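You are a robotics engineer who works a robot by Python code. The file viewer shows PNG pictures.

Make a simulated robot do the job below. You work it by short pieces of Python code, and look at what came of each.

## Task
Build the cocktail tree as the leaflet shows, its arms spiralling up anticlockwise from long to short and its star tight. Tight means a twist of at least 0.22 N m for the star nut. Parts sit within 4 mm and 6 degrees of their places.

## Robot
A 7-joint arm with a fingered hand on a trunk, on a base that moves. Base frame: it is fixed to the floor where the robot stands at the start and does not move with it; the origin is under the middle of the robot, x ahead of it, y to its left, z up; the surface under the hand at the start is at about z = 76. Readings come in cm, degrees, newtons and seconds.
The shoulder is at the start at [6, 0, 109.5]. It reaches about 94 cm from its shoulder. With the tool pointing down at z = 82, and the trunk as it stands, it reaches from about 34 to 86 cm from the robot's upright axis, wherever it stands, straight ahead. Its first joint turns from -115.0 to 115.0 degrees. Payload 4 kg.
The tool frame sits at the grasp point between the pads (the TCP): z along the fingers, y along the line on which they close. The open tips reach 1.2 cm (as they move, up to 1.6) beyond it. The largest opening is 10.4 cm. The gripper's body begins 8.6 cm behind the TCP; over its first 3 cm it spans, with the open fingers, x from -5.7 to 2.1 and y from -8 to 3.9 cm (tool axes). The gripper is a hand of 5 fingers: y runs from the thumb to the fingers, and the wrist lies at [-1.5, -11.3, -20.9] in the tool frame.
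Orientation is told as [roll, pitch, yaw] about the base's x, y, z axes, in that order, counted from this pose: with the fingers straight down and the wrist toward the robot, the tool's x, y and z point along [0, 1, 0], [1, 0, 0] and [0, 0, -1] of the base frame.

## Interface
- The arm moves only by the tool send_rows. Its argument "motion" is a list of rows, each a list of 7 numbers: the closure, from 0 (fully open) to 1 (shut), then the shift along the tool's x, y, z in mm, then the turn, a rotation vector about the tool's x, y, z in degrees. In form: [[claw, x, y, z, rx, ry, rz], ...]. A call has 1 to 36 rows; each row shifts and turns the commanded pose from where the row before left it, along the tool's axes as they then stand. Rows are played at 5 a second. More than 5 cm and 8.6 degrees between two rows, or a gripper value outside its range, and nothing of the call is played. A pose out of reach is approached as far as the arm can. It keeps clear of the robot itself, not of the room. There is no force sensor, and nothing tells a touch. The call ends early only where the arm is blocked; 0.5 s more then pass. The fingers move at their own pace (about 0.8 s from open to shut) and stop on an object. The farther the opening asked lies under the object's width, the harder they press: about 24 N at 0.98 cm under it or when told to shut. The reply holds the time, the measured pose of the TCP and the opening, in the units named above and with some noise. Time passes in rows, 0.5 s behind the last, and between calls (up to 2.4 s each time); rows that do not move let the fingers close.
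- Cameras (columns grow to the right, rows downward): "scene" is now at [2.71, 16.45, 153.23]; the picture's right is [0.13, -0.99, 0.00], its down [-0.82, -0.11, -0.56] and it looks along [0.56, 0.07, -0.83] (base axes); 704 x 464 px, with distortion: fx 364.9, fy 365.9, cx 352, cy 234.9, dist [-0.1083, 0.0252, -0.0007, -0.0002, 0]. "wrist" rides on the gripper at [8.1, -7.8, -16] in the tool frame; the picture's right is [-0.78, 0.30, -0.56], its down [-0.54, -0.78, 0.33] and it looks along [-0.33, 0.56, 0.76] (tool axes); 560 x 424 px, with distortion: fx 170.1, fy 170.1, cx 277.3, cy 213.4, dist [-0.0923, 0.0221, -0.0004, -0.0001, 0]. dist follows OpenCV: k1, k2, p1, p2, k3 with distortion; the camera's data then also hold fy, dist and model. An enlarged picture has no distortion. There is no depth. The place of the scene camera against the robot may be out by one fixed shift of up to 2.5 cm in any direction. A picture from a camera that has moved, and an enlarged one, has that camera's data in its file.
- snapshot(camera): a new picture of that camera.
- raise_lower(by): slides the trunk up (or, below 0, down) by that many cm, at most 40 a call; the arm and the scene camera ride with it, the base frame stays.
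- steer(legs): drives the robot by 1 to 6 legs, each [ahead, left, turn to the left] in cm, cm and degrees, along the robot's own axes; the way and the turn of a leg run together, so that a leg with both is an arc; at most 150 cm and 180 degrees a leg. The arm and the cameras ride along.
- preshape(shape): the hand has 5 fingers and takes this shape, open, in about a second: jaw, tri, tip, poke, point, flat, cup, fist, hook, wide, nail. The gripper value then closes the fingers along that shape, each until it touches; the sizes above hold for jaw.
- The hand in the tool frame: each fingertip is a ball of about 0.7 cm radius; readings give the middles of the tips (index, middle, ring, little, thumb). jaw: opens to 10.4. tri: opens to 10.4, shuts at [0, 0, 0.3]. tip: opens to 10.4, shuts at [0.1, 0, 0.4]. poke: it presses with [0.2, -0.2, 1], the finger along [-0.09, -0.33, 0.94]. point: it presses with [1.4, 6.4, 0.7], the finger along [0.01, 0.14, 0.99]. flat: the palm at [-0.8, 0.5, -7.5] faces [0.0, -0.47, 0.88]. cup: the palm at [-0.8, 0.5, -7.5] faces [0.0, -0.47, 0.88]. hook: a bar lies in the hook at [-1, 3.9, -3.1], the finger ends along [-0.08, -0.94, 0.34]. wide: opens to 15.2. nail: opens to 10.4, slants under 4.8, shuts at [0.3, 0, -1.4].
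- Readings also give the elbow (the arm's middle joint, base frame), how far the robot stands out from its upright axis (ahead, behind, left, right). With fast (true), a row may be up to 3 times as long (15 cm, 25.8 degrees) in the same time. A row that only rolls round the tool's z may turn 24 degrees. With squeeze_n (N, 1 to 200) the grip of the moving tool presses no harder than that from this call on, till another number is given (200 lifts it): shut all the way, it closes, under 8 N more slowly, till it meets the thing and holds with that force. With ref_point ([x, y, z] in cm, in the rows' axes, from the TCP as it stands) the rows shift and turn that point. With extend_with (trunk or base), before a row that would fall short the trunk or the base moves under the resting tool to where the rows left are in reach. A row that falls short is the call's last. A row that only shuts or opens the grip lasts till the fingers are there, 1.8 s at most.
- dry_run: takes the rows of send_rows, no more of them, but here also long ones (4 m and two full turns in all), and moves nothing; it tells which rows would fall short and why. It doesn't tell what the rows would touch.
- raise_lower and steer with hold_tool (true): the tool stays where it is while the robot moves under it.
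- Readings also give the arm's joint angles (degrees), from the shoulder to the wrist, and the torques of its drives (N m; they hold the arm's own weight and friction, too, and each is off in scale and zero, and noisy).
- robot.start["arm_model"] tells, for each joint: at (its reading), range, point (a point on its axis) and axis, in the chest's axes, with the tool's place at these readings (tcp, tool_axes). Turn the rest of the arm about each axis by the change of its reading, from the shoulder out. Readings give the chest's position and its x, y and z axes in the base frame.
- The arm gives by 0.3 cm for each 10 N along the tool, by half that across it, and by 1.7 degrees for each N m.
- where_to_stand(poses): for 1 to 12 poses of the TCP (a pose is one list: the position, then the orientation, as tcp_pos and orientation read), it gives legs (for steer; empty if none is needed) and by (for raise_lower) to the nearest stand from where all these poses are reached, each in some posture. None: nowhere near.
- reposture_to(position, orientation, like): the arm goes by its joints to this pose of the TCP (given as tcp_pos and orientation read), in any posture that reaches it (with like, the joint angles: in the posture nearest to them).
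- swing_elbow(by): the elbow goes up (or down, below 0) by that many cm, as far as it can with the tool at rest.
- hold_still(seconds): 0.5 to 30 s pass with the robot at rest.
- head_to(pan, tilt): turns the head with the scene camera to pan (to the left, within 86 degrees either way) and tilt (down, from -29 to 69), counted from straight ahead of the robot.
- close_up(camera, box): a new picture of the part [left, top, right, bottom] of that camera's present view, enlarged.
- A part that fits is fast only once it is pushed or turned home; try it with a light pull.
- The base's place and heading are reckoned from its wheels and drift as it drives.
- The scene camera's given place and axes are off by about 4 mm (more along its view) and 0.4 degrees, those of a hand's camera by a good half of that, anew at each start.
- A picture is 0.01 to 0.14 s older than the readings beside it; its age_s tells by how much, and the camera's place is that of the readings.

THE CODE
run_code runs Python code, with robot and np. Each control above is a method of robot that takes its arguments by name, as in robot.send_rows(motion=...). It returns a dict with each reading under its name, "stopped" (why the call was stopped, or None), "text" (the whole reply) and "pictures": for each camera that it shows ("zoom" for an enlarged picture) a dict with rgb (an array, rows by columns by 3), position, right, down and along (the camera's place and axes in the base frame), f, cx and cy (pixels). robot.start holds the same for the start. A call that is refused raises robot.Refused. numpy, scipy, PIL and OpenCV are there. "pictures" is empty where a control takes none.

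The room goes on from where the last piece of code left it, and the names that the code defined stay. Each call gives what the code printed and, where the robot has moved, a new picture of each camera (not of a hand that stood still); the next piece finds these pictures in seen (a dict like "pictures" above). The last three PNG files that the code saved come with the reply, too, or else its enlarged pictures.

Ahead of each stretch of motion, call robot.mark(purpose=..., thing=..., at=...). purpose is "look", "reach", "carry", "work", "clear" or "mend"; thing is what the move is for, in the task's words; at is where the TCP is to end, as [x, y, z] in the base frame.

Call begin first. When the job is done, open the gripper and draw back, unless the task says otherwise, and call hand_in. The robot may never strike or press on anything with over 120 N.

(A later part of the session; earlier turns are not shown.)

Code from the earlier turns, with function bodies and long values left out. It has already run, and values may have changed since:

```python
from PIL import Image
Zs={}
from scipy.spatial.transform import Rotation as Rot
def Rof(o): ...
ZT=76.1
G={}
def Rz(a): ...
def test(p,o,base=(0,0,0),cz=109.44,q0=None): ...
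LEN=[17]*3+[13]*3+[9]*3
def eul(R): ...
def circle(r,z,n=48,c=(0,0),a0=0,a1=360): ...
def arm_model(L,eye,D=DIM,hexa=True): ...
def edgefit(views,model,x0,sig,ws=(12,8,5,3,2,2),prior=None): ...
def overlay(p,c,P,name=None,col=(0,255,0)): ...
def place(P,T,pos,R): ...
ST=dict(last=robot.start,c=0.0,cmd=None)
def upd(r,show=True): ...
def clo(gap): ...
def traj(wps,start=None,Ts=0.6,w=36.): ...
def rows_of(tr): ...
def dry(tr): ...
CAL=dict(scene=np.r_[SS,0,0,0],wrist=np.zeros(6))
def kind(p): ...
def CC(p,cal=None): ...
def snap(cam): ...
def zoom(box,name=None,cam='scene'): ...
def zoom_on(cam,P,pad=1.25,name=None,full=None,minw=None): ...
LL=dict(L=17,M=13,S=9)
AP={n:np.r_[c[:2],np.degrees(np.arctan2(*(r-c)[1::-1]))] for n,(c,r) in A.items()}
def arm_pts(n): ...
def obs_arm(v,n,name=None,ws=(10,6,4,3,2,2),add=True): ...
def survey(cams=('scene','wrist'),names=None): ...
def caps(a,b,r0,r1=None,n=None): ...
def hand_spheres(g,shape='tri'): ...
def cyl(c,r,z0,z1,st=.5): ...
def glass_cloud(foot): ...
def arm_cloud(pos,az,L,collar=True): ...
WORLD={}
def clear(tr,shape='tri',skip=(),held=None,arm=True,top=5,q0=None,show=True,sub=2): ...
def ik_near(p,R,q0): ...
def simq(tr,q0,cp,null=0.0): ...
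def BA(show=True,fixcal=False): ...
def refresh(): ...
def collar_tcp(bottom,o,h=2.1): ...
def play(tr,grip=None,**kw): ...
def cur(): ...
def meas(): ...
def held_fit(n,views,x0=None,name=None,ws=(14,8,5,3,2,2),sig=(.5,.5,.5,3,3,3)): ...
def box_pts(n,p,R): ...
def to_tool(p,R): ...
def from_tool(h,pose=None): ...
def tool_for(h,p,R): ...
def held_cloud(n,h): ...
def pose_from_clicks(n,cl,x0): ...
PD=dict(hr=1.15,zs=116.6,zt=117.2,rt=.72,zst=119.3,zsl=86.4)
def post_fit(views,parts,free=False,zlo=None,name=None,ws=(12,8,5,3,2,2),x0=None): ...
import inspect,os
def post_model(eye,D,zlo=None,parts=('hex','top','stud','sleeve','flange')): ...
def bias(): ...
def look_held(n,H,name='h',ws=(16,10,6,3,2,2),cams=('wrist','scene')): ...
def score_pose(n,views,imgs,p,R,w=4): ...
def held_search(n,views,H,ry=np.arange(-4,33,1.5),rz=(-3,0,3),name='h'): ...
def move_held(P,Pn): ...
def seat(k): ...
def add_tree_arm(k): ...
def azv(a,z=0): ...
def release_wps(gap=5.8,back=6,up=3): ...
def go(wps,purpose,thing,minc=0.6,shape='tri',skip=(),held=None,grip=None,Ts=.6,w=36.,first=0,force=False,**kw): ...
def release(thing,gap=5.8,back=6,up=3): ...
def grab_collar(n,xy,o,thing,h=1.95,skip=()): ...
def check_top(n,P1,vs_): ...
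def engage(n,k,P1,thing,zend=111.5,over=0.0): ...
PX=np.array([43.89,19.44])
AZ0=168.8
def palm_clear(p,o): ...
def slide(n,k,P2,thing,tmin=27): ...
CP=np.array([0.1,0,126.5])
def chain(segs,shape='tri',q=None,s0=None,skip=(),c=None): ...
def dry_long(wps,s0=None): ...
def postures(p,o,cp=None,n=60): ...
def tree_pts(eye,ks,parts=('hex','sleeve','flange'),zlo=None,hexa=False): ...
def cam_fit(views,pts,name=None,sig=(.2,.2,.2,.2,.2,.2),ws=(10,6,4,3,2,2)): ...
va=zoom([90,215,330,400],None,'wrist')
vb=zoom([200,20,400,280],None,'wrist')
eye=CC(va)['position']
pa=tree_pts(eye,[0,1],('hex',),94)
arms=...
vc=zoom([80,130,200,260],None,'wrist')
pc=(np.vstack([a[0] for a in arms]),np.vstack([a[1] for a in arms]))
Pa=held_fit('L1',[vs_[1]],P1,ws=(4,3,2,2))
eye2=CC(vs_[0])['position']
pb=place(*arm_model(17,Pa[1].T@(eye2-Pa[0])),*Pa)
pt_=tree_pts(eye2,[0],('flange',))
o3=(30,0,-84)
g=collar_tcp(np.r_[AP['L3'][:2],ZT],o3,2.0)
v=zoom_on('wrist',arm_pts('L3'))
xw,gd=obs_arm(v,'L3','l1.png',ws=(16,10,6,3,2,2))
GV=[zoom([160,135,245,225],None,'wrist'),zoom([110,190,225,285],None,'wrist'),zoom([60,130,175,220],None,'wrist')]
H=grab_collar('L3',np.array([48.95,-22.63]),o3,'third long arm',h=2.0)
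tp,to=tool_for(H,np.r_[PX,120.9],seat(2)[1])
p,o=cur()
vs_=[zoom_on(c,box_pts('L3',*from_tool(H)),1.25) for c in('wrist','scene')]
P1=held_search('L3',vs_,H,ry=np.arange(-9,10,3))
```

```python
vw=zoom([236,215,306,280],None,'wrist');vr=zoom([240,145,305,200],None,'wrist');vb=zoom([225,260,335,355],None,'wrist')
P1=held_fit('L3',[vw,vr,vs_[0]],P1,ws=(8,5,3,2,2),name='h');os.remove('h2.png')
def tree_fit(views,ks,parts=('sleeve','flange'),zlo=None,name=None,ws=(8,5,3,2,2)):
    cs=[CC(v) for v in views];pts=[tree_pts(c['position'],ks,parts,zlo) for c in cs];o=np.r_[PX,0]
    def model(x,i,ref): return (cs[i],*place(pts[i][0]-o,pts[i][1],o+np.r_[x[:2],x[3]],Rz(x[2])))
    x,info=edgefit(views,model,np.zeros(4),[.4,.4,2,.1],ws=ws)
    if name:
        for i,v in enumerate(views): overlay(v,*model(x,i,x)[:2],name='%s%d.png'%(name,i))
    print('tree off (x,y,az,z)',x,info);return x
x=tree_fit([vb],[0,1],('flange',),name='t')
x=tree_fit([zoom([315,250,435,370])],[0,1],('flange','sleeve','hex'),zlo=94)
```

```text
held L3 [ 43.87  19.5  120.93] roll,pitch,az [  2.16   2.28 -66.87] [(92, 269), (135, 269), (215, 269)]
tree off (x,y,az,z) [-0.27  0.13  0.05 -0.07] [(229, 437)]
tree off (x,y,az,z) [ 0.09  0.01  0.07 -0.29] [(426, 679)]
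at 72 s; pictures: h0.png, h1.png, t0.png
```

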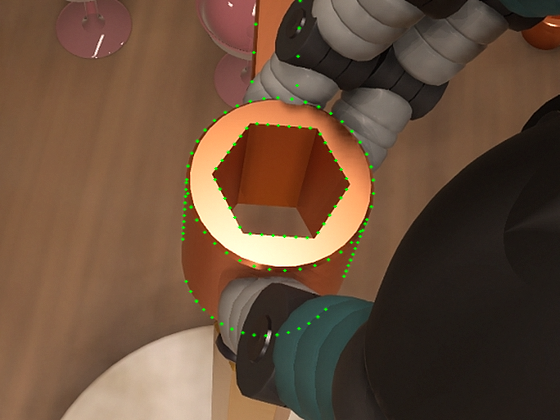

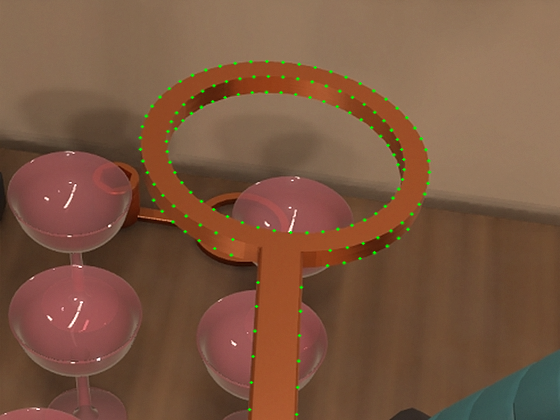

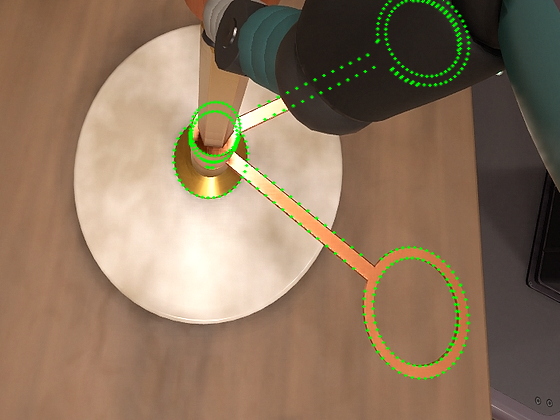

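```python
vp=zoom([240,250,300,305],None,'wrist');c=CC(vp);ims=[]
for off in([0,0],[-.26,.14]):
    o=np.r_[PX+off,0];R=Rz(AZ0);P,T=place(*post_model(R.T@(c['position']-o),PD,94,('hex','top','stud')),o,R);ims.append(overlay(vp,c,P)[:,120:400])
Image.fromarray(np.hstack(ims)).save('l1.png')
```

```text
at 72 s; pictures: l1.png
```

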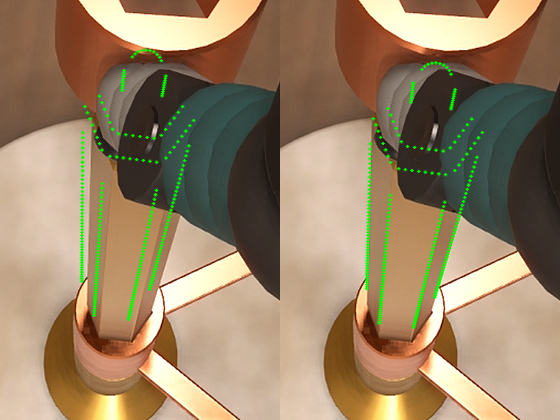

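```python
OFF=np.array([-.29,.14,0]);P1=(P1[0]-OFF,P1[1])
def engage(n,k,P1,thing,zend=111.5,over=0.0,cam='scene',off=np.zeros(3)):
    Rs=seat(k)[1]
    a=move_held(P1,(np.r_[PX,118.0],Rs@Rot.from_euler('y',-over,degrees=True).as_matrix()));b=move_held(P1,(np.r_[PX,zend],Rs))
    tr=traj([(*a,None,5),(a[0]-[0,0,2.2],a[1],None,3),(*b,None,6)],w=14,Ts=.4)
    print(a,b);d=robot.dry_run(motion=rows_of(tr));assert 'fall short' not in d['text'],d['text']
    robot.mark(purpose='carry',thing=thing,at=[float(x) for x in tr[-1,:3]])
    r=play(tr);x0=(np.r_[PX,zend]+off,Rs)
    v=zoom_on(cam,box_pts(n,*x0),1.2);P=held_fit(n,[v],x0,name='h',ws=(8,5,3,2,2),sig=(.1,.1,.5,.3,.3,1));return P
P2=engage('L3',2,P1,'third long arm',cam='wrist',off=OFF)
```

```text
(array([ 43.42,  19.56, 120.43]), array([ 28.62,  -2.42, -87.5 ])) (array([ 43.42,  19.56, 113.93]), array([ 28.62,  -2.42, -87.5 ]))
t 75.0 tcp [43.29, 19.57, 114.25] [28.7, -2.3, -87.5] gap 1.98 stop None 
 q [-4.7, 45.1, 60.8, 109.8, 106.3, -96.6, 12.2] elbow [30.83, 2.03, 151.15] chest [0.16, 0.21, 126.61] 
 tips [[0.83, 1.74, 0.35], [-0.81, 1.66, 0.4], [-2.52, -0.38, -6.53], [-3.68, -0.58, -7.06], [0.0, -2.01, 0.35]] tq [0.75, -20.35, 2.09, -4.01, -1.08, -0.56, 0.25]
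 off aim [-0.13  0.01  0.32] [ 0.08  0.12 -0.  ]
held L3 [ 43.62  19.53 111.54] roll,pitch,az [  0.08   0.16 -71.6 ] [(122, 269)]
at 75 s; pictures: scene, wrist, h0.png
```

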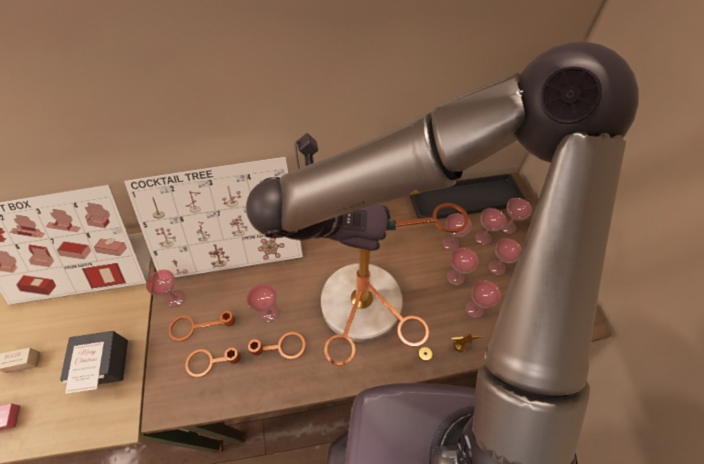

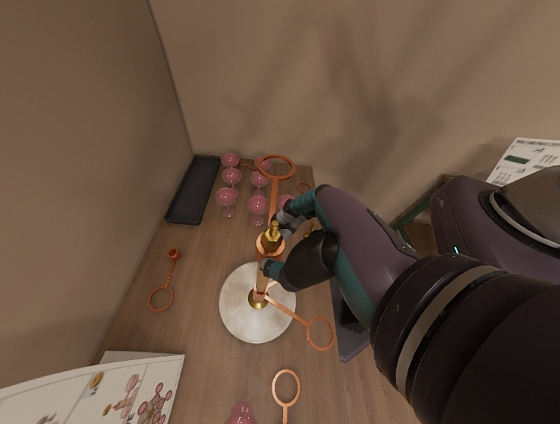

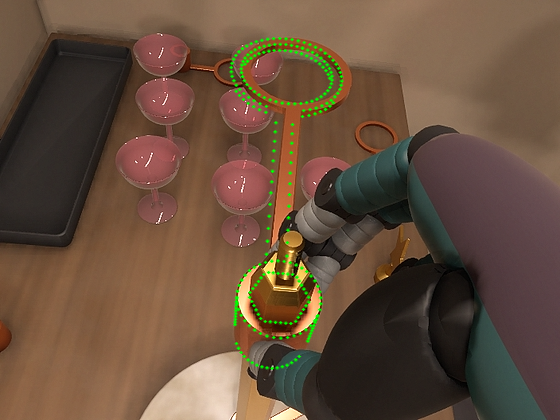

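```python
p,o=cur();tr=traj([(p-[0,0,18.5],o,None,12)]);o_=clear(tr,top=20,show=False);fp=dict(o_)['fore','post'];print(fp)
assert fp[0]>2
P2=(np.r_[PX,111.65],seat(2)[1])
slide('L3',2,P2,'third long arm')
zoom([225,200,325,290],'l2.png','wrist');
```

```text
(np.float64(6.746711220195247), 11.0)
palm 1.6563526820306689 1.6563526820306689 dz 18.55000000000001
clear: hand-marble 14.7@12, hand-table 17.8@12, hand-G8 20.2@12, hand-cap 23.1@12, fore-G8 23.3@12 | joint margin (np.float64(19.2), 0.0) q end [-23.  64.  34. 105.  97. -79.  28.]
t 77.6 tcp [43.26, 19.56, 95.74] [28.7, -2.3, -87.3] gap 1.98 stop None 
 q [-14.4, 69.7, 44.7, 106.0, 89.8, -88.8, 28.8] elbow [38.01, 8.31, 138.81] chest [0.02, 0.12, 126.64] 
 tips [[0.85, 1.7, 0.38], [-0.81, 1.66, 0.4], [-2.52, -0.38, -6.53], [-3.68, -0.58, -7.06], [0.12, -2.01, 0.27]] tq [0.94, -21.18, 1.62, -1.5, -0.03, -0.03, 0.06]
 off aim [-0.16 -0.    0.36] [0.08 0.12 0.2 ]
held L3 [43.98 19.57 93.63] roll,pitch,az [  3.85   0.65 -72.5 ] [(36, 267)]
seat [43.89 19.44 93.35]
at 78 s; pictures: scene, wrist, l1.png, l2.png
```

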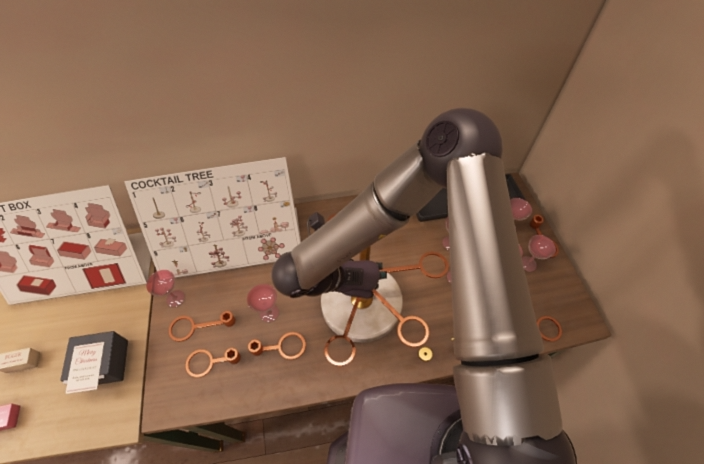

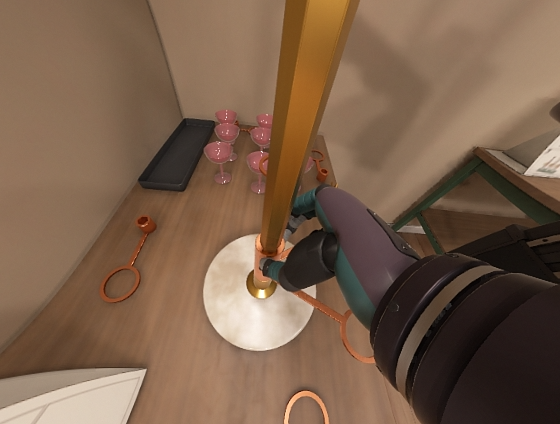

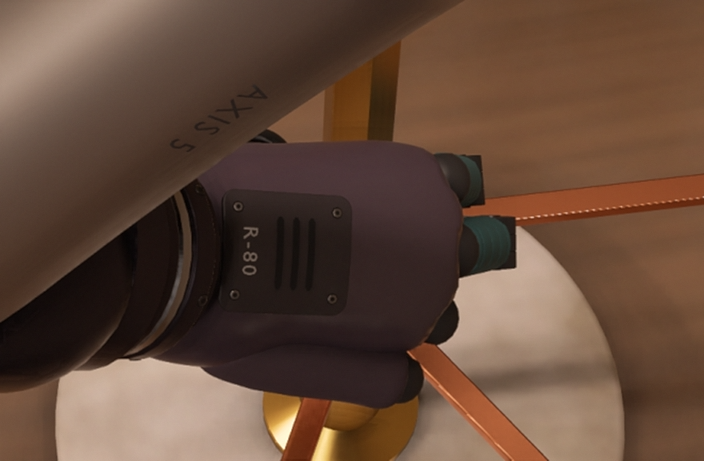

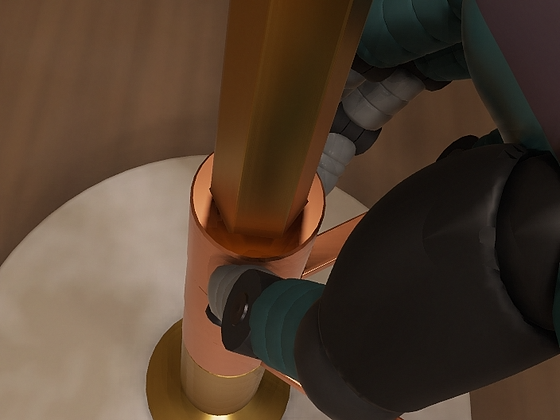

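```python
GD=dict(Rr=3.75,Hg=10.1,Rf=2.55,Tf=.2)
def glass_model(D=GD,foot=True):
    a=circle(D['Rr'],D['Hg'],60);b=circle(D['Rf'],D['Tf'],40)
    return (np.vstack([a[0],b[0]]),np.vstack([a[1],b[1]])) if foot else a[:2]
def glass_free(v,xy):
    c=CC(v)
    def model(x,i,ref): return (c,*place(*glass_model(dict(Rr=x[2],Hg=x[3],Rf=x[4],Tf=.2)),np.r_[x[:2],ZT],np.eye(3)))
    x,info=edgefit([v],model,[*xy,3.75,10.1,2.55],[.5,.5,.2,.5,.1],ws=(14,8,5,3,2,2));print(x,info);return x,model
ims=[]
for v,n in((GV[0],'G6'),(GV[1],'G4')):
    x,m=glass_free(v,G[n][:2]+OFF[:2]);c,P,_=m(x,0,x)
    P=np.vstack([P]+[circle(r,ZT+z,30,x[:2])[0] for r,z in [(2.88,8.3)]]);overlay(v,c,P,'l%d.png'%(1+len(ims)));ims.append(0)
x,m=glass_free(Zs['gl1'],G['G1'][:2]);overlay(Zs['gl1'],*m(x,0,x)[:2],'l3.png');
```

```text
[ 62.58 -28.57   3.77  10.07   2.59] [(99, 100)]
[ 60.05 -18.85   3.69  10.16   2.59] [(75, 100)]
[ 46.16 -11.76   3.72  10.17   2.59] [(87, 100)]
at 78 s; pictures: l1.png, l2.png, l3.png
```

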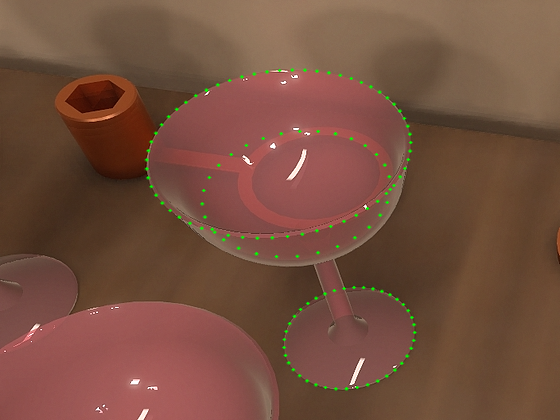

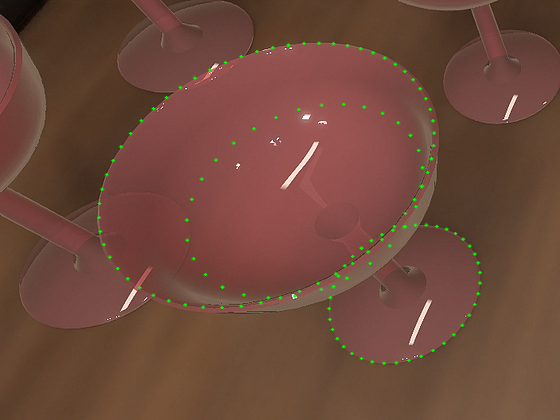

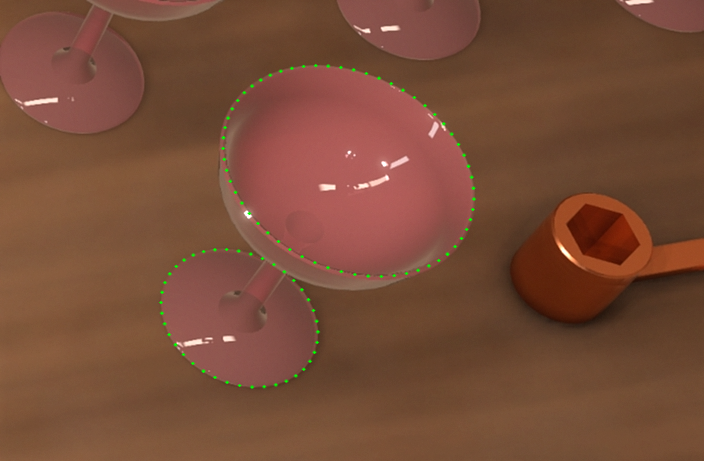

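```python
GD.update(Rr=3.75,Hg=10.1,Rf=2.59);SEAT=2.15
GPROF=[(2.6,0.1),(1.5,.3),(.4,1),(.4,2),(.4,3),(.4,4),(.4,5),(.4,6),(.8,6.8),(1.6,7.05),(2.3,7.4),(2.88,7.95),(3.35,8.6),(3.62,9.3),(3.75,10.1)]
for n in G: WORLD[n]=glass_cloud(np.r_[G[n][:2],ZT])
def ringc(k): p,R=seat(k);return p+R@[LEN[k],0,.47]
ZG=ZT+10.1-.75+.35
def pick_scan(n,yaws,gap=9.3):
    out=[]
    for y in yaws:
        o_=clear(np.r_[G[n][:2],ZG,0,0,y,clo(gap)],skip=(n,),arm=False,show=False,top=1);q,e,m,el=test(np.r_[G[n][:2],ZG],(0,0,y),cz=CP[2])
        out.append('%d:%.1f%s'%(y,o_[0][1][0],'/%d'%m if e<.1 else '/x'))
    print(n,' '.join(out))
def place_scan(k,yaws,gap=9.0):
    out=[];z=ringc(k)[2]+SEAT-.4
    for y in yaws:
        tr=np.array([np.r_[ringc(k)[:2],z+dz,0,0,y,clo(gap)] for dz in(0,4.5,9)])
        q,e,m,el=test(tr[0,:3],(0,0,y),cz=CP[2]);q2,e2,m2,_=test(tr[-1,:3],(0,0,y),cz=CP[2])
        o_=clear(tr,skip=('T%d'%k,),show=False,top=1,q0=q,sub=1)
        out.append('%d:%.1f%s'%(y,o_[0][1][0],'/%d'%min(m,m2) if max(e,e2)<.1 else '/x'))
    print('ring',k,ringc(k),' '.join(out))
Y=range(-90,121,15)
for n in('G8','G1','G2','G4','G6'): pick_scan(n,Y)
for k in range(3): place_scan(k,Y)
```

```text
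G8 -90:6.8/26 -75:6.5/31 -60:6.5/29 -45:7.0/27 -30:6.7/26 -15:6.2/23 0:6.1/20 15:6.4/22 30:7.0/36 45:7.9/49 60:7.8/57 75:7.0/59 90:6.5/64 105:6.4/69 120:6.3/65
G1 -90:4.6/48 -75:6.0/43 -60:6.3/39 -45:5.2/36 -30:3.7/34 -15:2.3/34 0:1.1/36 15:0.5/40 30:0.5/44 45:0.5/43 60:1.2/43 75:2.4/44 90:2.6/46 105:2.8/50 120:3.4/42
G2 -90:2.2/68 -75:2.0/61 -60:1.9/56 -45:2.1/51 -30:2.7/49 -15:1.8/48 0:1.6/49 15:0.9/51 30:0.6/56 45:1.0/58 60:1.9/57 75:3.2/58 90:3.4/59 105:3.1/47 120:3.2/37
G4 -90:0.1/68 -75:0.1/71 -60:0.1/68 -45:0.8/65 -30:2.0/63 -15:1.6/64 0:0.8/66 15:0.7/58 30:0.6/53 45:1.1/53 60:2.2/55 75:1.4/45 90:0.5/33 105:0.2/20 120:0.6/x
G6 -90:0.5/55 -75:0.1/63 -60:0.5/68 -45:1.5/71 -30:2.8/71 -15:4.2/69 0:3.7/58 15:3.6/53 30:3.5/50 45:3.3/38 60:1.7/21 75:0.1/x 90:-0.8/x 105:-1.0/x 120:-0.4/x
ring 0 [27.21 22.74 87.02] -90:7.1/21 -75:7.0/19 -60:7.0/16 -45:7.5/12 -30:7.8/6 -15:7.5/0 0:7.7/13 15:8.4/9 30:8.5/7 45:8.8/7 60:9.0/9 75:8.7/12 90:7.9/16 105:7.5/21 120:5.1/27
ring 1 [32.69  6.65 90.42] -90:1.4/25 -75:2.1/20 -60:4.4/15 -45:7.5/9 -30:7.1/5 -15:7.0/1 0:7.0/x 15:7.5/0 30:7.8/2 45:7.5/6 60:7.7/10 75:8.4/15 90:8.5/21 105:8.8/25 120:9.0/30
ring 2 [49.37  3.35 93.82] -90:-2.0/50 -75:-1.2/44 -60:0.8/38 -45:3.1/33 -30:1.4/29 -15:2.0/27 0:4.4/26 15:7.4/28 30:10.5/31 45:11.2/35 60:10.4/41 75:9.5/47 90:8.8/53 105:8.7/55 120:8.7/44
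at 78 s; pictures: none, as the robot has not moved
```

```python
def gl_tcp(k,dz=0): return np.r_[ringc(k)[:2],ringc(k)[2]+SEAT-.4+dz]
def gp(n,dz=0): return np.r_[G[n][:2],ZG+dz]
p,o=cur();s0=(p+azv(o[2]-90)*6+[0,0,3],o);cg=clo(9.3)
a=(0,0,-60);b=(0,0,-52);c_=(0,0,-45)
segs=[[((35,28,100),(15,0,-72),cg,20),(gp('G8',9),a,None,20),(gp('G8',4),a,None,15)],([(gp('G8'),a,None,10)],('G8',)),
([(gp('G8',6),a,None,15),(gp('G8',13)+[-2,-4,0],a,None,20),(gl_tcp(0,12),a,None,20),(gl_tcp(0,9.3),a,None,10),(gl_tcp(0),a,None,10)],('G8','T0')),
[(gl_tcp(0,8),a,None,15),((33,8,101),a,None,20),(gp('G1',12),a,None,20),(gp('G1',4),a,None,15)],([(gp('G1'),a,None,10)],('G1',)),
([(gp('G1',13),a,None,15),((40,-3,103),b,None,20),(gl_tcp(1,11),b,None,20),(gl_tcp(1),b,None,10)],('G1','T1')),
[(gl_tcp(1,8),b,None,15),(gp('G2',14),c_,None,20),(gp('G2',4),c_,None,15)],([(gp('G2'),c_,None,10),(gp('G2',19),c_,None,15),(gl_tcp(2,11),c_,None,20),(gl_tcp(2),c_,None,10)],('G2','T2','G1'))]
chain(segs,s0=s0,c=clo(5.8))
dry_long([s0]+[w for sg in segs for w in (sg[0] if isinstance(sg,tuple) else sg)]);
```

```text
12 rows q2min 65 margin 20 err 0.0 elbow [ 32.  23. 129.] clear: hand-G8 2.9@12, hand-post 4.0@2.5, hand-T2 4.2@2.5 | joint margin (np.float64(23.9), 0.0) q end [-44.  84.  44.  61. 106. -89. -23.]
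5 rows q2min 86 margin 22 err 0.0 elbow [ 32.  24. 126.] clear: hand-M1 6.5@5, hand-S2 8.4@5, hand-table 8.6@5 | joint margin (np.float64(22.6), 0.0) q end [-44.  90.  46.  57. 101. -88. -23.]
18 rows q2min 61 margin 20 err 0.0 elbow [ 36.  15. 136.] clear: hand-M1 6.5@0, hand-T1 7.0@18, fore-post 8.1@0 | joint margin (np.float64(22.4), 5.0) q end [-31.  71.  38. 113. 100. -72.   8.]
19 rows q2min 45 margin 17 err 0.0 elbow [ 33. -15. 143.] clear: hand-T0 2.0@0, hand-post 2.7@9.5, hand-G1 2.9@19 | joint margin (np.float64(17.0), 9.5) q end [ 26.  61.  22. 116.  61. -50. -22.]
5 rows q2min 62 margin 36 err 0.0 elbow [ 35. -16. 139.] clear: hand-G4 6.3@5, hand-T2 6.4@5, hand-G2 6.6@3.5 | joint margin (np.float64(35.8), 0.0) q end [ 28.  69.  24. 112.  56. -54. -21.]
19 rows q2min 36 margin 12 err 0.0 elbow [ 37.   1. 143.] clear: hand-post 5.1@10.5, hand-G4 6.3@0, hand-T2 6.4@0 | joint margin (np.float64(11.9), 12.0) q end [ -4.  61.  32. 134.  73. -67.   3.]
16 rows q2min 43 margin 14 err 0.0 elbow [ 35. -11. 142.] clear: hand-T1 2.0@0, hand-T2 2.2@16, hand-post 2.2@6.5 | joint margin (np.float64(13.9), 4.0) q end [ 20.  64.  24. 103.  64. -44. -39.]
20 rows q2min 38 margin 34 err 0.0 elbow [ 34.  -5. 147.] clear: hand-post 3.1@20, fore-post 3.6@20, hand-G4 3.9@3 | joint margin (np.float64(33.7), 14.0) q end [ 10.  54.  31. 116.  75. -53. -33.]
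every row is in reach
at 78 s; pictures: scene, wrist
```

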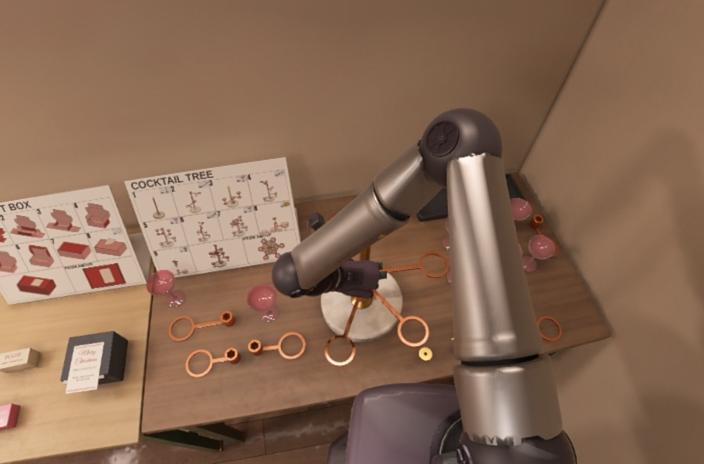

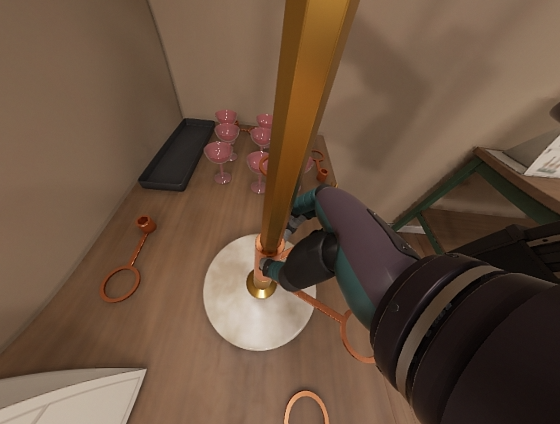

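```python
release('third long arm')
a=(0,0,-55)
r=go([((35,28,100),(15,0,-72),cg,20),(gp('G8',9),a,None,20),(gp('G8',3.5),a,None,15)],'reach','first glass')
def gbox(xy,z0=None):
    z0=ZT if z0 is None else z0;return np.vstack([circle(3.9,z0+10.1,8,xy)[0],circle(2.7,z0,8,xy)[0]])
def look_glass(n,name='l1.png',ws=(24,16,10,6,3,2,2)):
    v=zoom_on('wrist',gbox(G[n][:2]),1.15);c=CC(v);M=glass_model()
    def model(x,i,ref): return (c,*place(*M,x,np.eye(3)))
    x,info=edgefit([v],model,[*G[n][:2],ZT],[.5,.5,.1],ws=ws);overlay(v,*model(x,0,x)[:2],name);print(n,x,info,'stored',G[n][:2]);return x
xg=look_glass('G8')
```

```text
t 80.1 tcp [37.39, 19.32, 98.45] [28.7, -2.3, -87.5] gap 5.76 stop None 
 q [-16.4, 65.9, 48.7, 114.6, 95.3, -91.3, 36.4] elbow [36.65, 8.93, 140.87] chest [0.05, 0.14, 126.62] 
 tips [[0.94, 3.66, 0.34], [-0.82, 3.81, 0.37], [-2.46, -0.71, -5.5], [-3.65, -0.92, -6.17], [0.01, -3.61, 0.27]] tq [0.57, -22.64, 2.64, -1.09, 0.06, -0.89, 0.1]
 off aim [-0.04  0.02  0.07] [ 0.08  0.12 -0.  ]
clear: hand-G8 2.5@12, hand-post 4.0@2.5, hand-T2 4.2@2.5, hand-T1 6.4@2, hand-T0 9.2@0 | joint margin (np.float64(24.4), 0.0) q end [-44.  83.  44.  63. 104. -87. -25.]
t 83.0 tcp [37.31, 43.76, 89.44] [0.2, 0.1, -55.1] gap 9.34 stop None 
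 q [-39.7, 85.9, 52.1, 64.9, 95.7, -91.5, -23.5] elbow [32.85, 22.3, 129.01] chest [0.14, 0.3, 126.57] 
 tips [[0.89, 5.34, 0.33], [-0.92, 5.38, 0.4], [-2.46, -0.71, -5.5], [-3.65, -0.92, -6.17], [-0.01, -5.49, 0.33]] tq [1.27, -32.51, 3.0, -2.17, -0.38, -0.59, 0.18]
 off aim [-0.08 -0.11  0.15] [ 0.2  0.1 -0.1]
G8 [37.28 43.99 75.87] [(66, 100)] stored [37.39 43.87]
at 83 s; pictures: scene, wrist, l1.png
```

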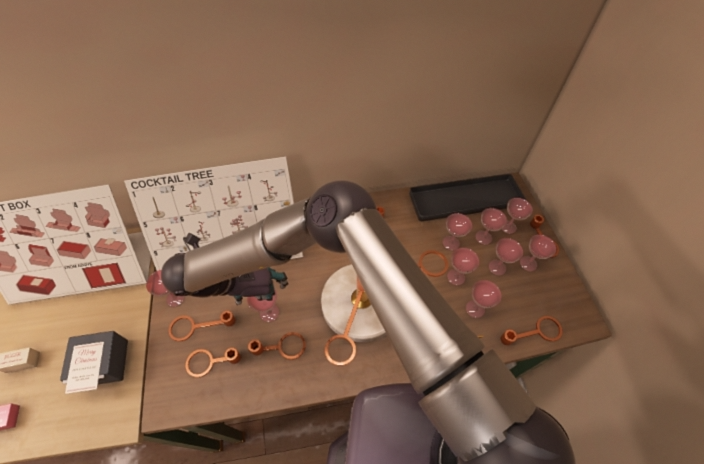

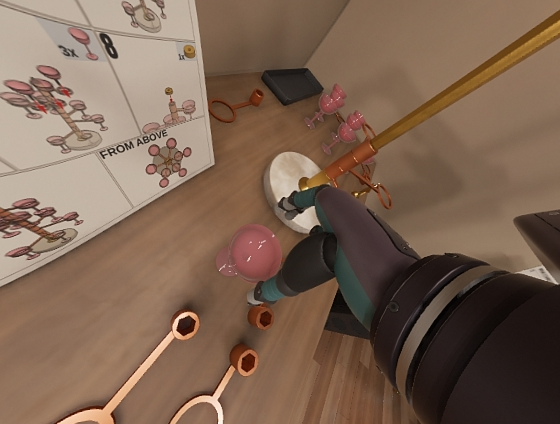

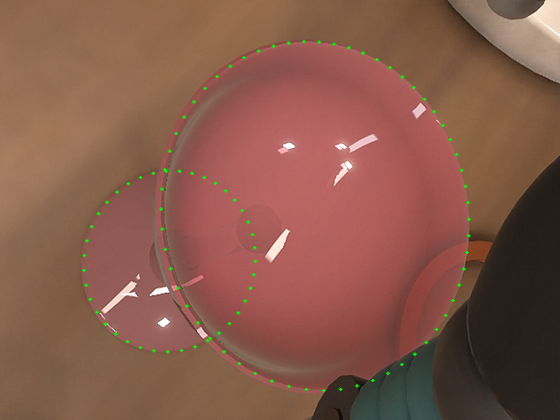

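```python
def glass_pose_fit(views,x0,name=None,ws=(14,8,5,3,2,2),sig=(.3,.3,.3,2,2),M=None):
    """x0=(foot centre,R); the turn is about the rim's centre"""
    cs=[CC(v) for v in views];p0,Rr=x0;M=M or glass_model();top=p0+Rr@[0,0,10.1]
    def pose(x): R=Rot.from_rotvec(np.radians([x[3],x[4],0])).as_matrix()@Rr;return top+x[:3]-R@[0,0,10.1],R
    def model(x,i,ref): return (cs[i],*place(*M,*pose(x)))
    x,info=edgefit(views,model,np.zeros(5),sig,ws=ws)
    if name:
        for i,v in enumerate(views): overlay(v,*model(x,i,x)[:2],name='%s%d.png'%(name,i))
    p,R=pose(x);print('glass foot',p,'rim',p+R@[0,0,10.1],'tilt',np.degrees(R[:2,2]),info);return p,R
def grab_glass(n,xy,o,thing,sq=8):
    g=np.r_[xy,ZG]-Rof(o)@[0,-.03,0]-0.7*bias()[0]
    r=go([(g+[0,0,2.2],o,None,8),(g,o,None,6)],'reach',thing,skip=(n,),grip=1.0,Ts=.4,minc=.3,squeeze_n=sq)
    x0=(np.r_[xy,ZT],np.eye(3));v=zoom_on('wrist',gbox(xy),1.15)
    P=glass_pose_fit([v],x0,name='g',sig=(.3,.3,.1,1,1));H=to_tool(*P);WORLD.pop(n);print('in hand',H[0],H[1][:,2]);return H
H=grab_glass('G8',np.array([37.29,44.05]),a,'first glass')
```

```text
clear: hand-M1 6.4@5, hand-S2 8.1@5, fore-post 8.2@0, hand-table 8.5@5, hand-S1 9.6@5 | joint margin (np.float64(23.7), 0.0) q end [-43.  89.  47.  60.  98. -87. -25.]
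t 86.1 tcp [37.24, 44.09, 85.84] [0.2, 0.0, -55.1] gap 7.0 stop None 
 q [-41.5, 90.2, 50.7, 60.5, 94.4, -89.4, -24.0] elbow [32.41, 23.5, 126.28] chest [0.14, 0.3, 126.57] 
 tips [[0.93, 3.99, 0.43], [-0.92, 4.05, 0.41], [-2.46, -0.71, -5.5], [-3.65, -0.92, -6.17], [0.02, -4.45, 0.28]] tq [0.79, -32.38, 2.95, -2.34, -0.33, -0.6, 0.12]
 off aim [-0.12 -0.01  0.16] [ 0.2  0.  -0.1]
glass foot [37.31 44.07 76.03] rim [37.25 44.05 86.13] tilt [-0.32 -0.08] [(65, 100)]
in hand [0.01 0.06 9.81] [-0. -0. -1.]
at 86 s; pictures: scene, wrist, g0.png
```

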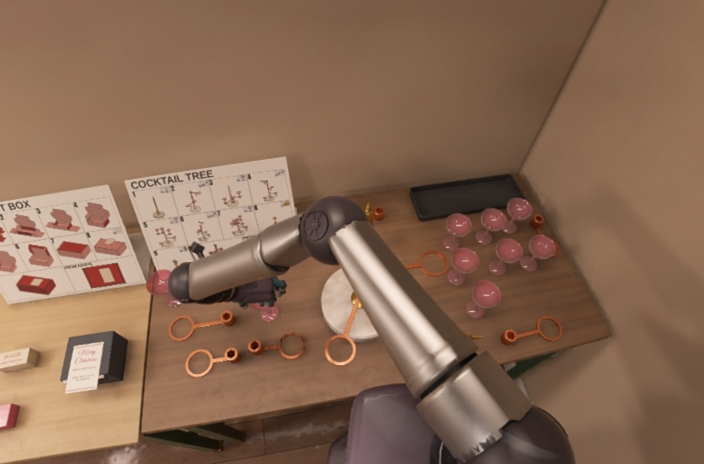

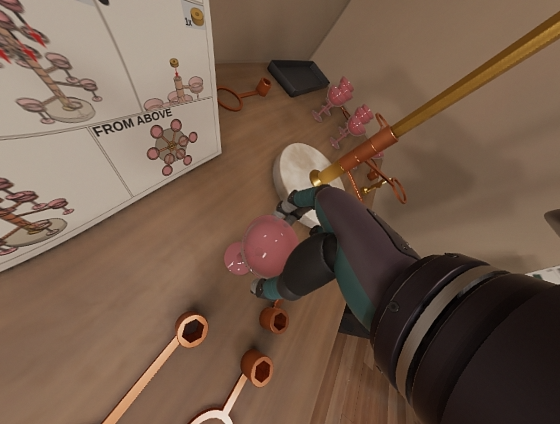

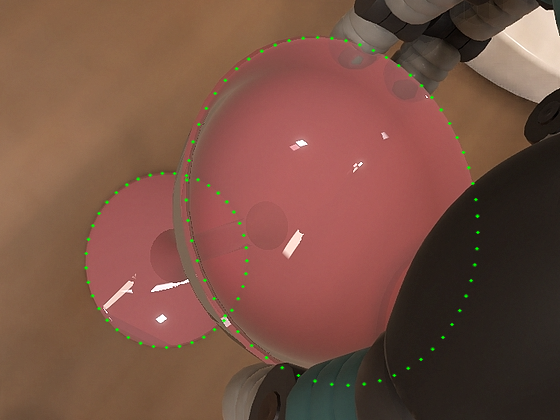

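```python
def gheld(H): return glass_cloud(np.zeros(3))@H[1].T+H[0]
def glass_tool(H,foot,yaw):
    """tool pose with that yaw which holds the glass upright with its foot there"""
    R=Rof((0,0,yaw));ax=R@H[1][:,2];v=np.cross(ax,[0,0,1]);R=Rot.from_rotvec(v).as_matrix()@R
    return np.array(foot)-R@H[0],eul(R)
def ring_fit(v,k,name=None,ws=(16,10,6,3,2,2)):
    c=CC(v);p,R=seat(k);P,T=arm_model(LEN[k],R.T@(c['position']-p));m=P[:,0]>max(2.4,LEN[k]-9);P,T=place(P[m],T[m],p,R)
    def model(x,i,ref): return (c,P+x,T)
    x,info=edgefit([v],model,np.zeros(3),[.4,.4,.1],ws=ws)
    print('ring',k,'off',x,info);return ringc(k)+x,P+x
def look_hang(k,H,scene=True):
    x0=from_tool(H);vw=zoom_on('wrist',np.vstack([circle(3.7,ringc(k)[2],8,ringc(k)[:2])[0],circle(2.7,x0[0][2],8,x0[0][:2])[0]]),1.3)
    vg=zoom_on('wrist',gbox(x0[0][:2],x0[0][2]),1.1)
    rc,RP=ring_fit(vw,k);P=glass_pose_fit([vw,vg],x0,sig=(.1,.1,.15,2,2),ws=(16,10,6,3,2,2))
    overlay(vw,CC(vw),np.vstack([RP,place(*glass_model(),*P)[0]]),'l1.png')
    if scene: ST['vs']=zoom_on('scene',np.vstack([gbox(x0[0][:2],x0[0][2]),circle(3.7,ringc(k)[2],8,ringc(k)[:2])[0]]),1.3,name='l2.png')
    print('foot - ring',P[0]-rc);ST['vw']=vw;return P,rc
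tp,to=glass_tool(H,ringc(0)+[0,0,1.0],-60);p,o=cur()
r=go([(p+[0,0,3],o,None,10),(p+[-1,-2,12],o,None,20),(tp+[1,2.5,2.5],to,None,20),(tp,to,None,8)],'carry','first glass',held=gheld(H))
P,rc=look_hang(0,H)
```

```text
clear: held-T0 1.4@14, held-S2 5.5@1, held-M1 6.5@0.5, fore-post 7.4@0, hand-table 8.5@0 | joint margin (np.float64(22.9), 5.0) q end [-24.  58.  48. 119. 109. -78.   2.]
t 89.3 tcp [27.21, 22.63, 97.9] [0.0, 0.1, -60.0] gap 6.63 stop None 
 q [-16.8, 67.1, 58.7, 119.3, 101.7, -89.3, 5.7] elbow [36.86, 9.12, 140.02] chest [0.16, 0.27, 126.45] 
 tips [[0.93, 3.99, 0.43], [-0.88, 3.98, 0.46], [-2.6, -0.46, -6.55], [-3.72, -0.5, -7.0], [0.01, -4.17, 0.35]] tq [0.71, -21.43, 2.92, -0.82, 0.03, -0.75, 0.15]
 off aim [ 0.01 -0.15  0.07] [ 0.1  -0.02  0.  ]
ring 0 off [-0.32  0.06 -0.03] [(76, 129)]
glass foot [27.17 22.67 88.12] rim [27.22 22.64 98.22] tilt [ 0.29 -0.19] [(31, 100), (49, 100)]
foot - ring [ 0.27 -0.13  1.13]
at 89 s; pictures: scene, wrist, l1.png, l2.png
```

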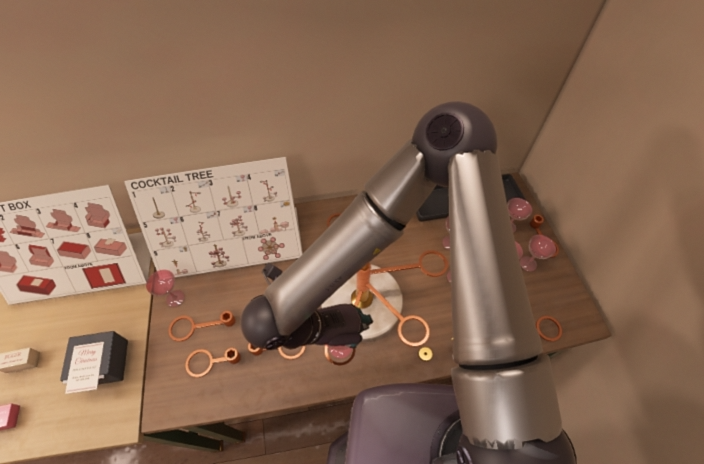

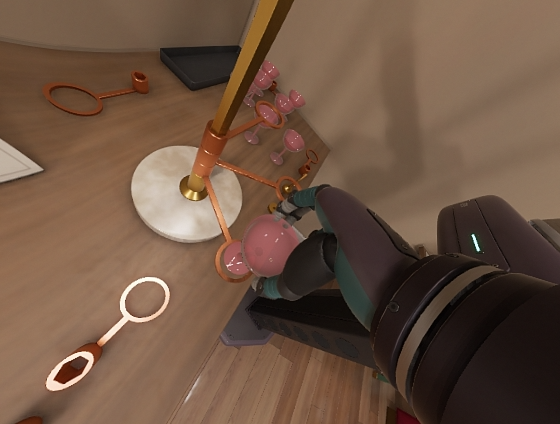

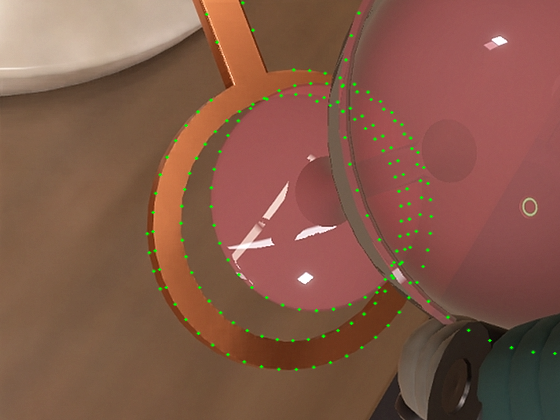

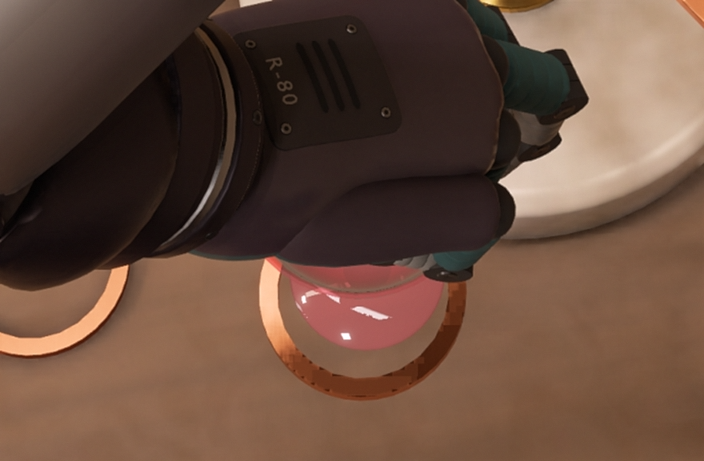

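```python
def lower_glass(k,P,rc,thing,extra=0.0):
    p,o=cur();d=rc-P[0];p1=p+[d[0],d[1],-.25];dz=(P[0][2]-rc[2])+10.1-SEAT+extra
    top=P[0]+P[1]@[0,0,10.1];d2=rc-top;p2=p+[d2[0],d2[1],-dz]
    r=go([(p1,o,None,2),(p1-[0,0,2.2],o,None,5),(p2+[0,0,1.2],o,None,10),(p2,o,None,3)],'carry',thing,skip=('T%d'%k,),Ts=.4)
    WORLD['H%d'%k]=glass_cloud(ringc(k)-[0,0,10.1-SEAT])
    v=zoom_on('wrist',gbox(rc[:2],rc[2]-10.1+SEAT),1.15)
    Pn=glass_pose_fit([v],(rc-[0,0,10.1-SEAT],np.eye(3)),name='g',sig=(.15,.15,.3,2,2));print('in hand now',to_tool(*Pn)[0]);return Pn
Pn=lower_glass(0,P,rc,'first glass')
zoom_on('scene',gbox(rc[:2],rc[2]-8),1.3,name='l2.png');
```

```text
clear: hand-T1 9.2@10, fore-post 9.5@9, hand-marble 9.9@10, hand-T2 11.4@5.5, hand-table 11.5@10 | joint margin (np.float64(26.4), 0.0) q end [-28.  73.  42. 113.  97. -76.   9.]
t 91.8 tcp [26.86, 22.8, 88.82] [-0.1, 0.1, -60.0] gap 6.61 stop None 
 q [-22.2, 78.8, 48.9, 113.5, 92.1, -84.2, 10.3] elbow [37.86, 12.53, 132.94] chest [0.09, 0.18, 126.4] 
 tips [[0.93, 3.99, 0.43], [-0.88, 3.98, 0.46], [-2.6, -0.46, -6.55], [-3.72, -0.5, -7.0], [0.14, -4.17, 0.26]] tq [0.68, -22.25, 2.9, 0.25, 0.2, -0.52, 0.12]
 off aim [-0.02 -0.15  0.07] [ 0.   -0.02  0.  ]
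glass foot [26.91 22.84 78.94] rim [26.86 22.78 89.04] tilt [-0.33 -0.38] [(70, 100)]
in hand now [0.09 0.01 9.88]
at 92 s; pictures: scene, wrist, g0.png, l2.png
```

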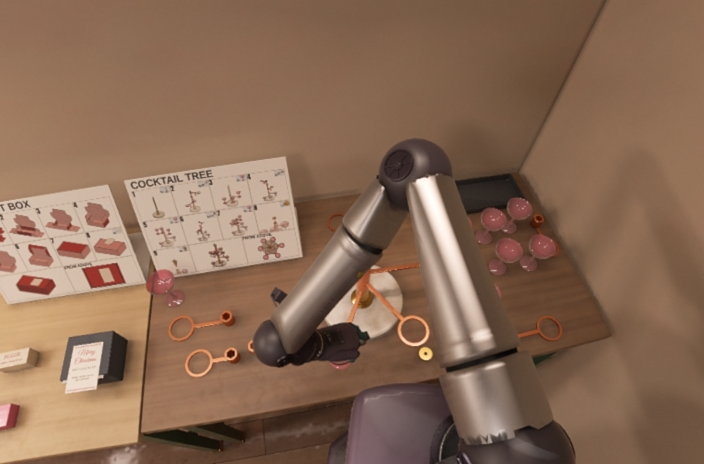

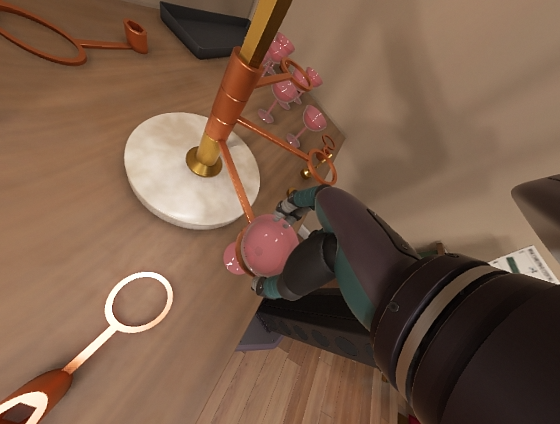

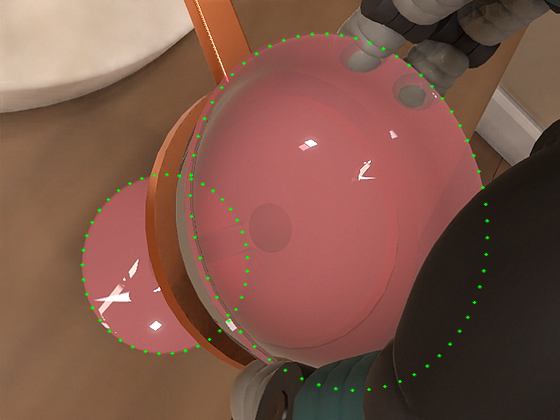

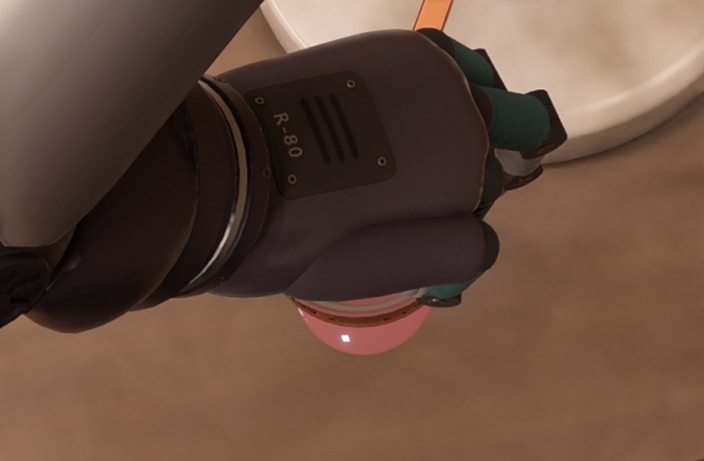

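```python
def release_glass(k,rc,thing,gap=9.3,up=4.5):
    ST['c']=clo(gap);p,o=cur()
    tr=traj([('wait',.4),(p+[0,0,up],o,None,12)],Ts=.4)
    robot.mark(purpose='clear',thing=thing,at=[float(a) for a in tr[-1,:3]]);play(tr)
    v=zoom_on('wrist',gbox(rc[:2],rc[2]-10.1+SEAT),1.15)
    P=glass_pose_fit([v],(rc-[0,0,10.1-SEAT],np.eye(3)),name='g',sig=(.15,.15,.3,3,3));print('rim over ring',(P[0]+P[1]@[0,0,10.1])-rc);return P
release_glass(0,rc,'first glass');
```

```text
t 94.1 tcp [26.96, 22.95, 93.33] [-0.2, 0.0, -59.9] gap 9.47 stop None 
 q [-20.0, 72.6, 53.5, 116.8, 97.1, -86.5, 8.2] elbow [37.51, 11.26, 136.6] chest [0.08, 0.19, 126.4] 
 tips [[0.85, 5.47, 0.39], [-0.92, 5.36, 0.47], [-2.49, -0.61, -5.54], [-3.6, -0.91, -6.21], [0.08, -5.47, 0.29]] tq [1.31, -23.14, 3.08, -0.16, 0.22, -0.71, 0.18]
 off aim [0.08 0.   0.08] [-0.1  -0.12  0.1 ]
glass foot [26.95 22.78 79.13] rim [26.97 22.85 89.23] tilt [0.1  0.37] [(70, 100)]
rim over ring [0.07 0.04 2.25]
at 94 s; pictures: scene, wrist, g0.png
```

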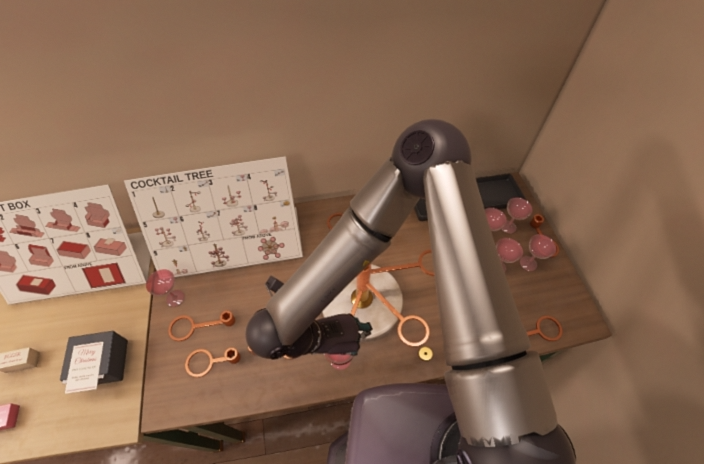

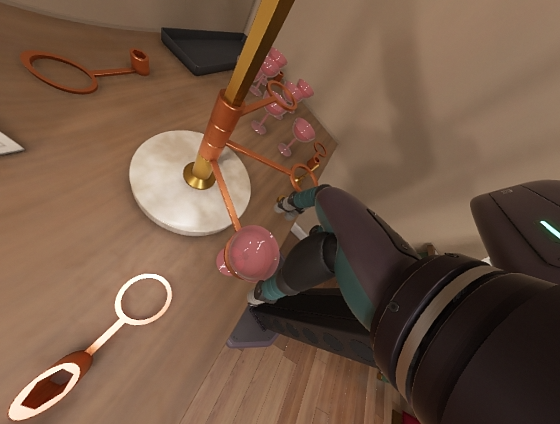

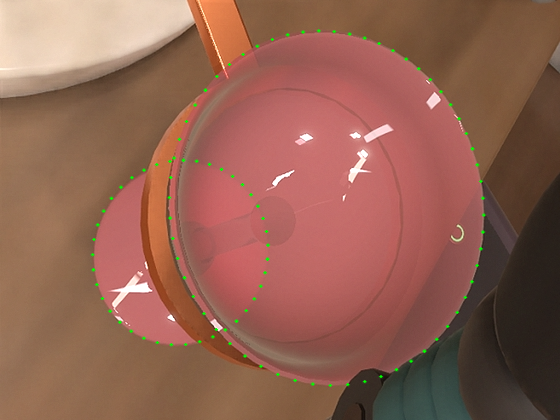

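```python
def glass_model_v(c,xy):
    d0=np.degrees(np.arctan2(*(c['position'][:2]-xy)[::-1]))
    a=circle(3.75,10.1,48,(0,0),d0+70,d0+290);b=circle(2.59,.15,36,(0,0),d0-120,d0+120)
    return np.vstack([a[0],b[0]]),np.vstack([a[1],b[1]])
def glass_pose_fit(views,x0,name=None,ws=(14,8,5,3,2,2),sig=(.3,.3,.3,2,2)):
    cs=[CC(v) for v in views];p0,Rr=x0;Ms=[glass_model_v(c,p0[:2]) for c in cs];top=p0+Rr@[0,0,10.1]
    Rr=Rot.from_rotvec(np.cross([0,0,1],Rr[:,2])).as_matrix()
    def pose(x): R=Rot.from_rotvec(np.radians([x[3],x[4],0])).as_matrix()@Rr;return top+x[:3]-R@[0,0,10.1],R
    def model(x,i,ref): return (cs[i],*place(*Ms[i],*pose(x)))
    x,info=edgefit(views,model,np.zeros(5),sig,ws=ws)
    if name:
        for i,v in enumerate(views): overlay(v,*model(x,i,x)[:2],name='%s%d.png'%(name,i))
    p,R=pose(x);print('glass foot',p,'rim',p+R@[0,0,10.1],'tilt',np.degrees(R[:2,2]),info);return p,R
def look_glass(n,name='l1.png',ws=(24,16,10,6,3,2,2)):
    v=zoom_on('wrist',gbox(G[n][:2]),1.15);c=CC(v);M=glass_model_v(c,G[n][:2])
    def model(x,i,ref): return (c,*place(*M,x,np.eye(3)))
    x,info=edgefit([v],model,[*G[n][:2],ZT],[.5,.5,.05],ws=ws);overlay(v,*model(x,0,x)[:2],name);print(n,x,info,'stored',G[n][:2]);return x
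v=zoom_on('wrist',gbox(rc[:2],rc[2]-10.1+SEAT),1.15);P=glass_pose_fit([v],(rc-[0,0,10.1-SEAT],np.eye(3)),sig=(.15,.15,.3,3,3));print('rim over ring',(P[0]+P[1]@[0,0,10.1])-rc)
a=(0,0,-60)
r=go([((28,19,99),a,None,18),((31,5,101),a,None,22),(gp('G1',13)+[-2,1,0],a,None,22),(gp('G1',3.5),a,None,15)],'reach','second glass')
xg=look_glass('G1')
```

```text
glass foot [26.88 22.71 78.96] rim [26.91 22.7  89.06] tilt [ 0.18 -0.02] [(72, 84)]
rim over ring [ 0.02 -0.1   2.07]
clear: hand-G1 2.5@17, hand-H0 3.2@0, hand-post 5.5@7.5, hand-T0 5.6@0, hand-G2 7.1@17 | joint margin (np.float64(11.9), 8.0) q end [ 30.  63.  26. 116.  60. -53. -24.]
t 98.8 tcp [46.28, -11.73, 89.24] [-0.1, 0.0, -59.9] gap 9.47 stop None 
 q [37.6, 67.4, 35.1, 116.4, 57.2, -60.7, -29.3] elbow [31.55, -20.11, 140.06] chest [0.22, 0.02, 126.55] 
 tips [[0.85, 5.47, 0.39], [-0.92, 5.36, 0.47], [-2.49, -0.61, -5.54], [-3.6, -0.91, -6.21], [0.08, -5.47, 0.29]] tq [0.59, -25.19, 2.33, -0.58, -0.26, -0.67, 0.19]
 off aim [ 0.13  0.08 -0.05] [-0.1  0.   0.1]
G1 [ 45.99 -11.62  76.08] [(72, 84)] stored [ 46.15 -11.81]
at 99 s; pictures: scene, wrist, l1.png
```

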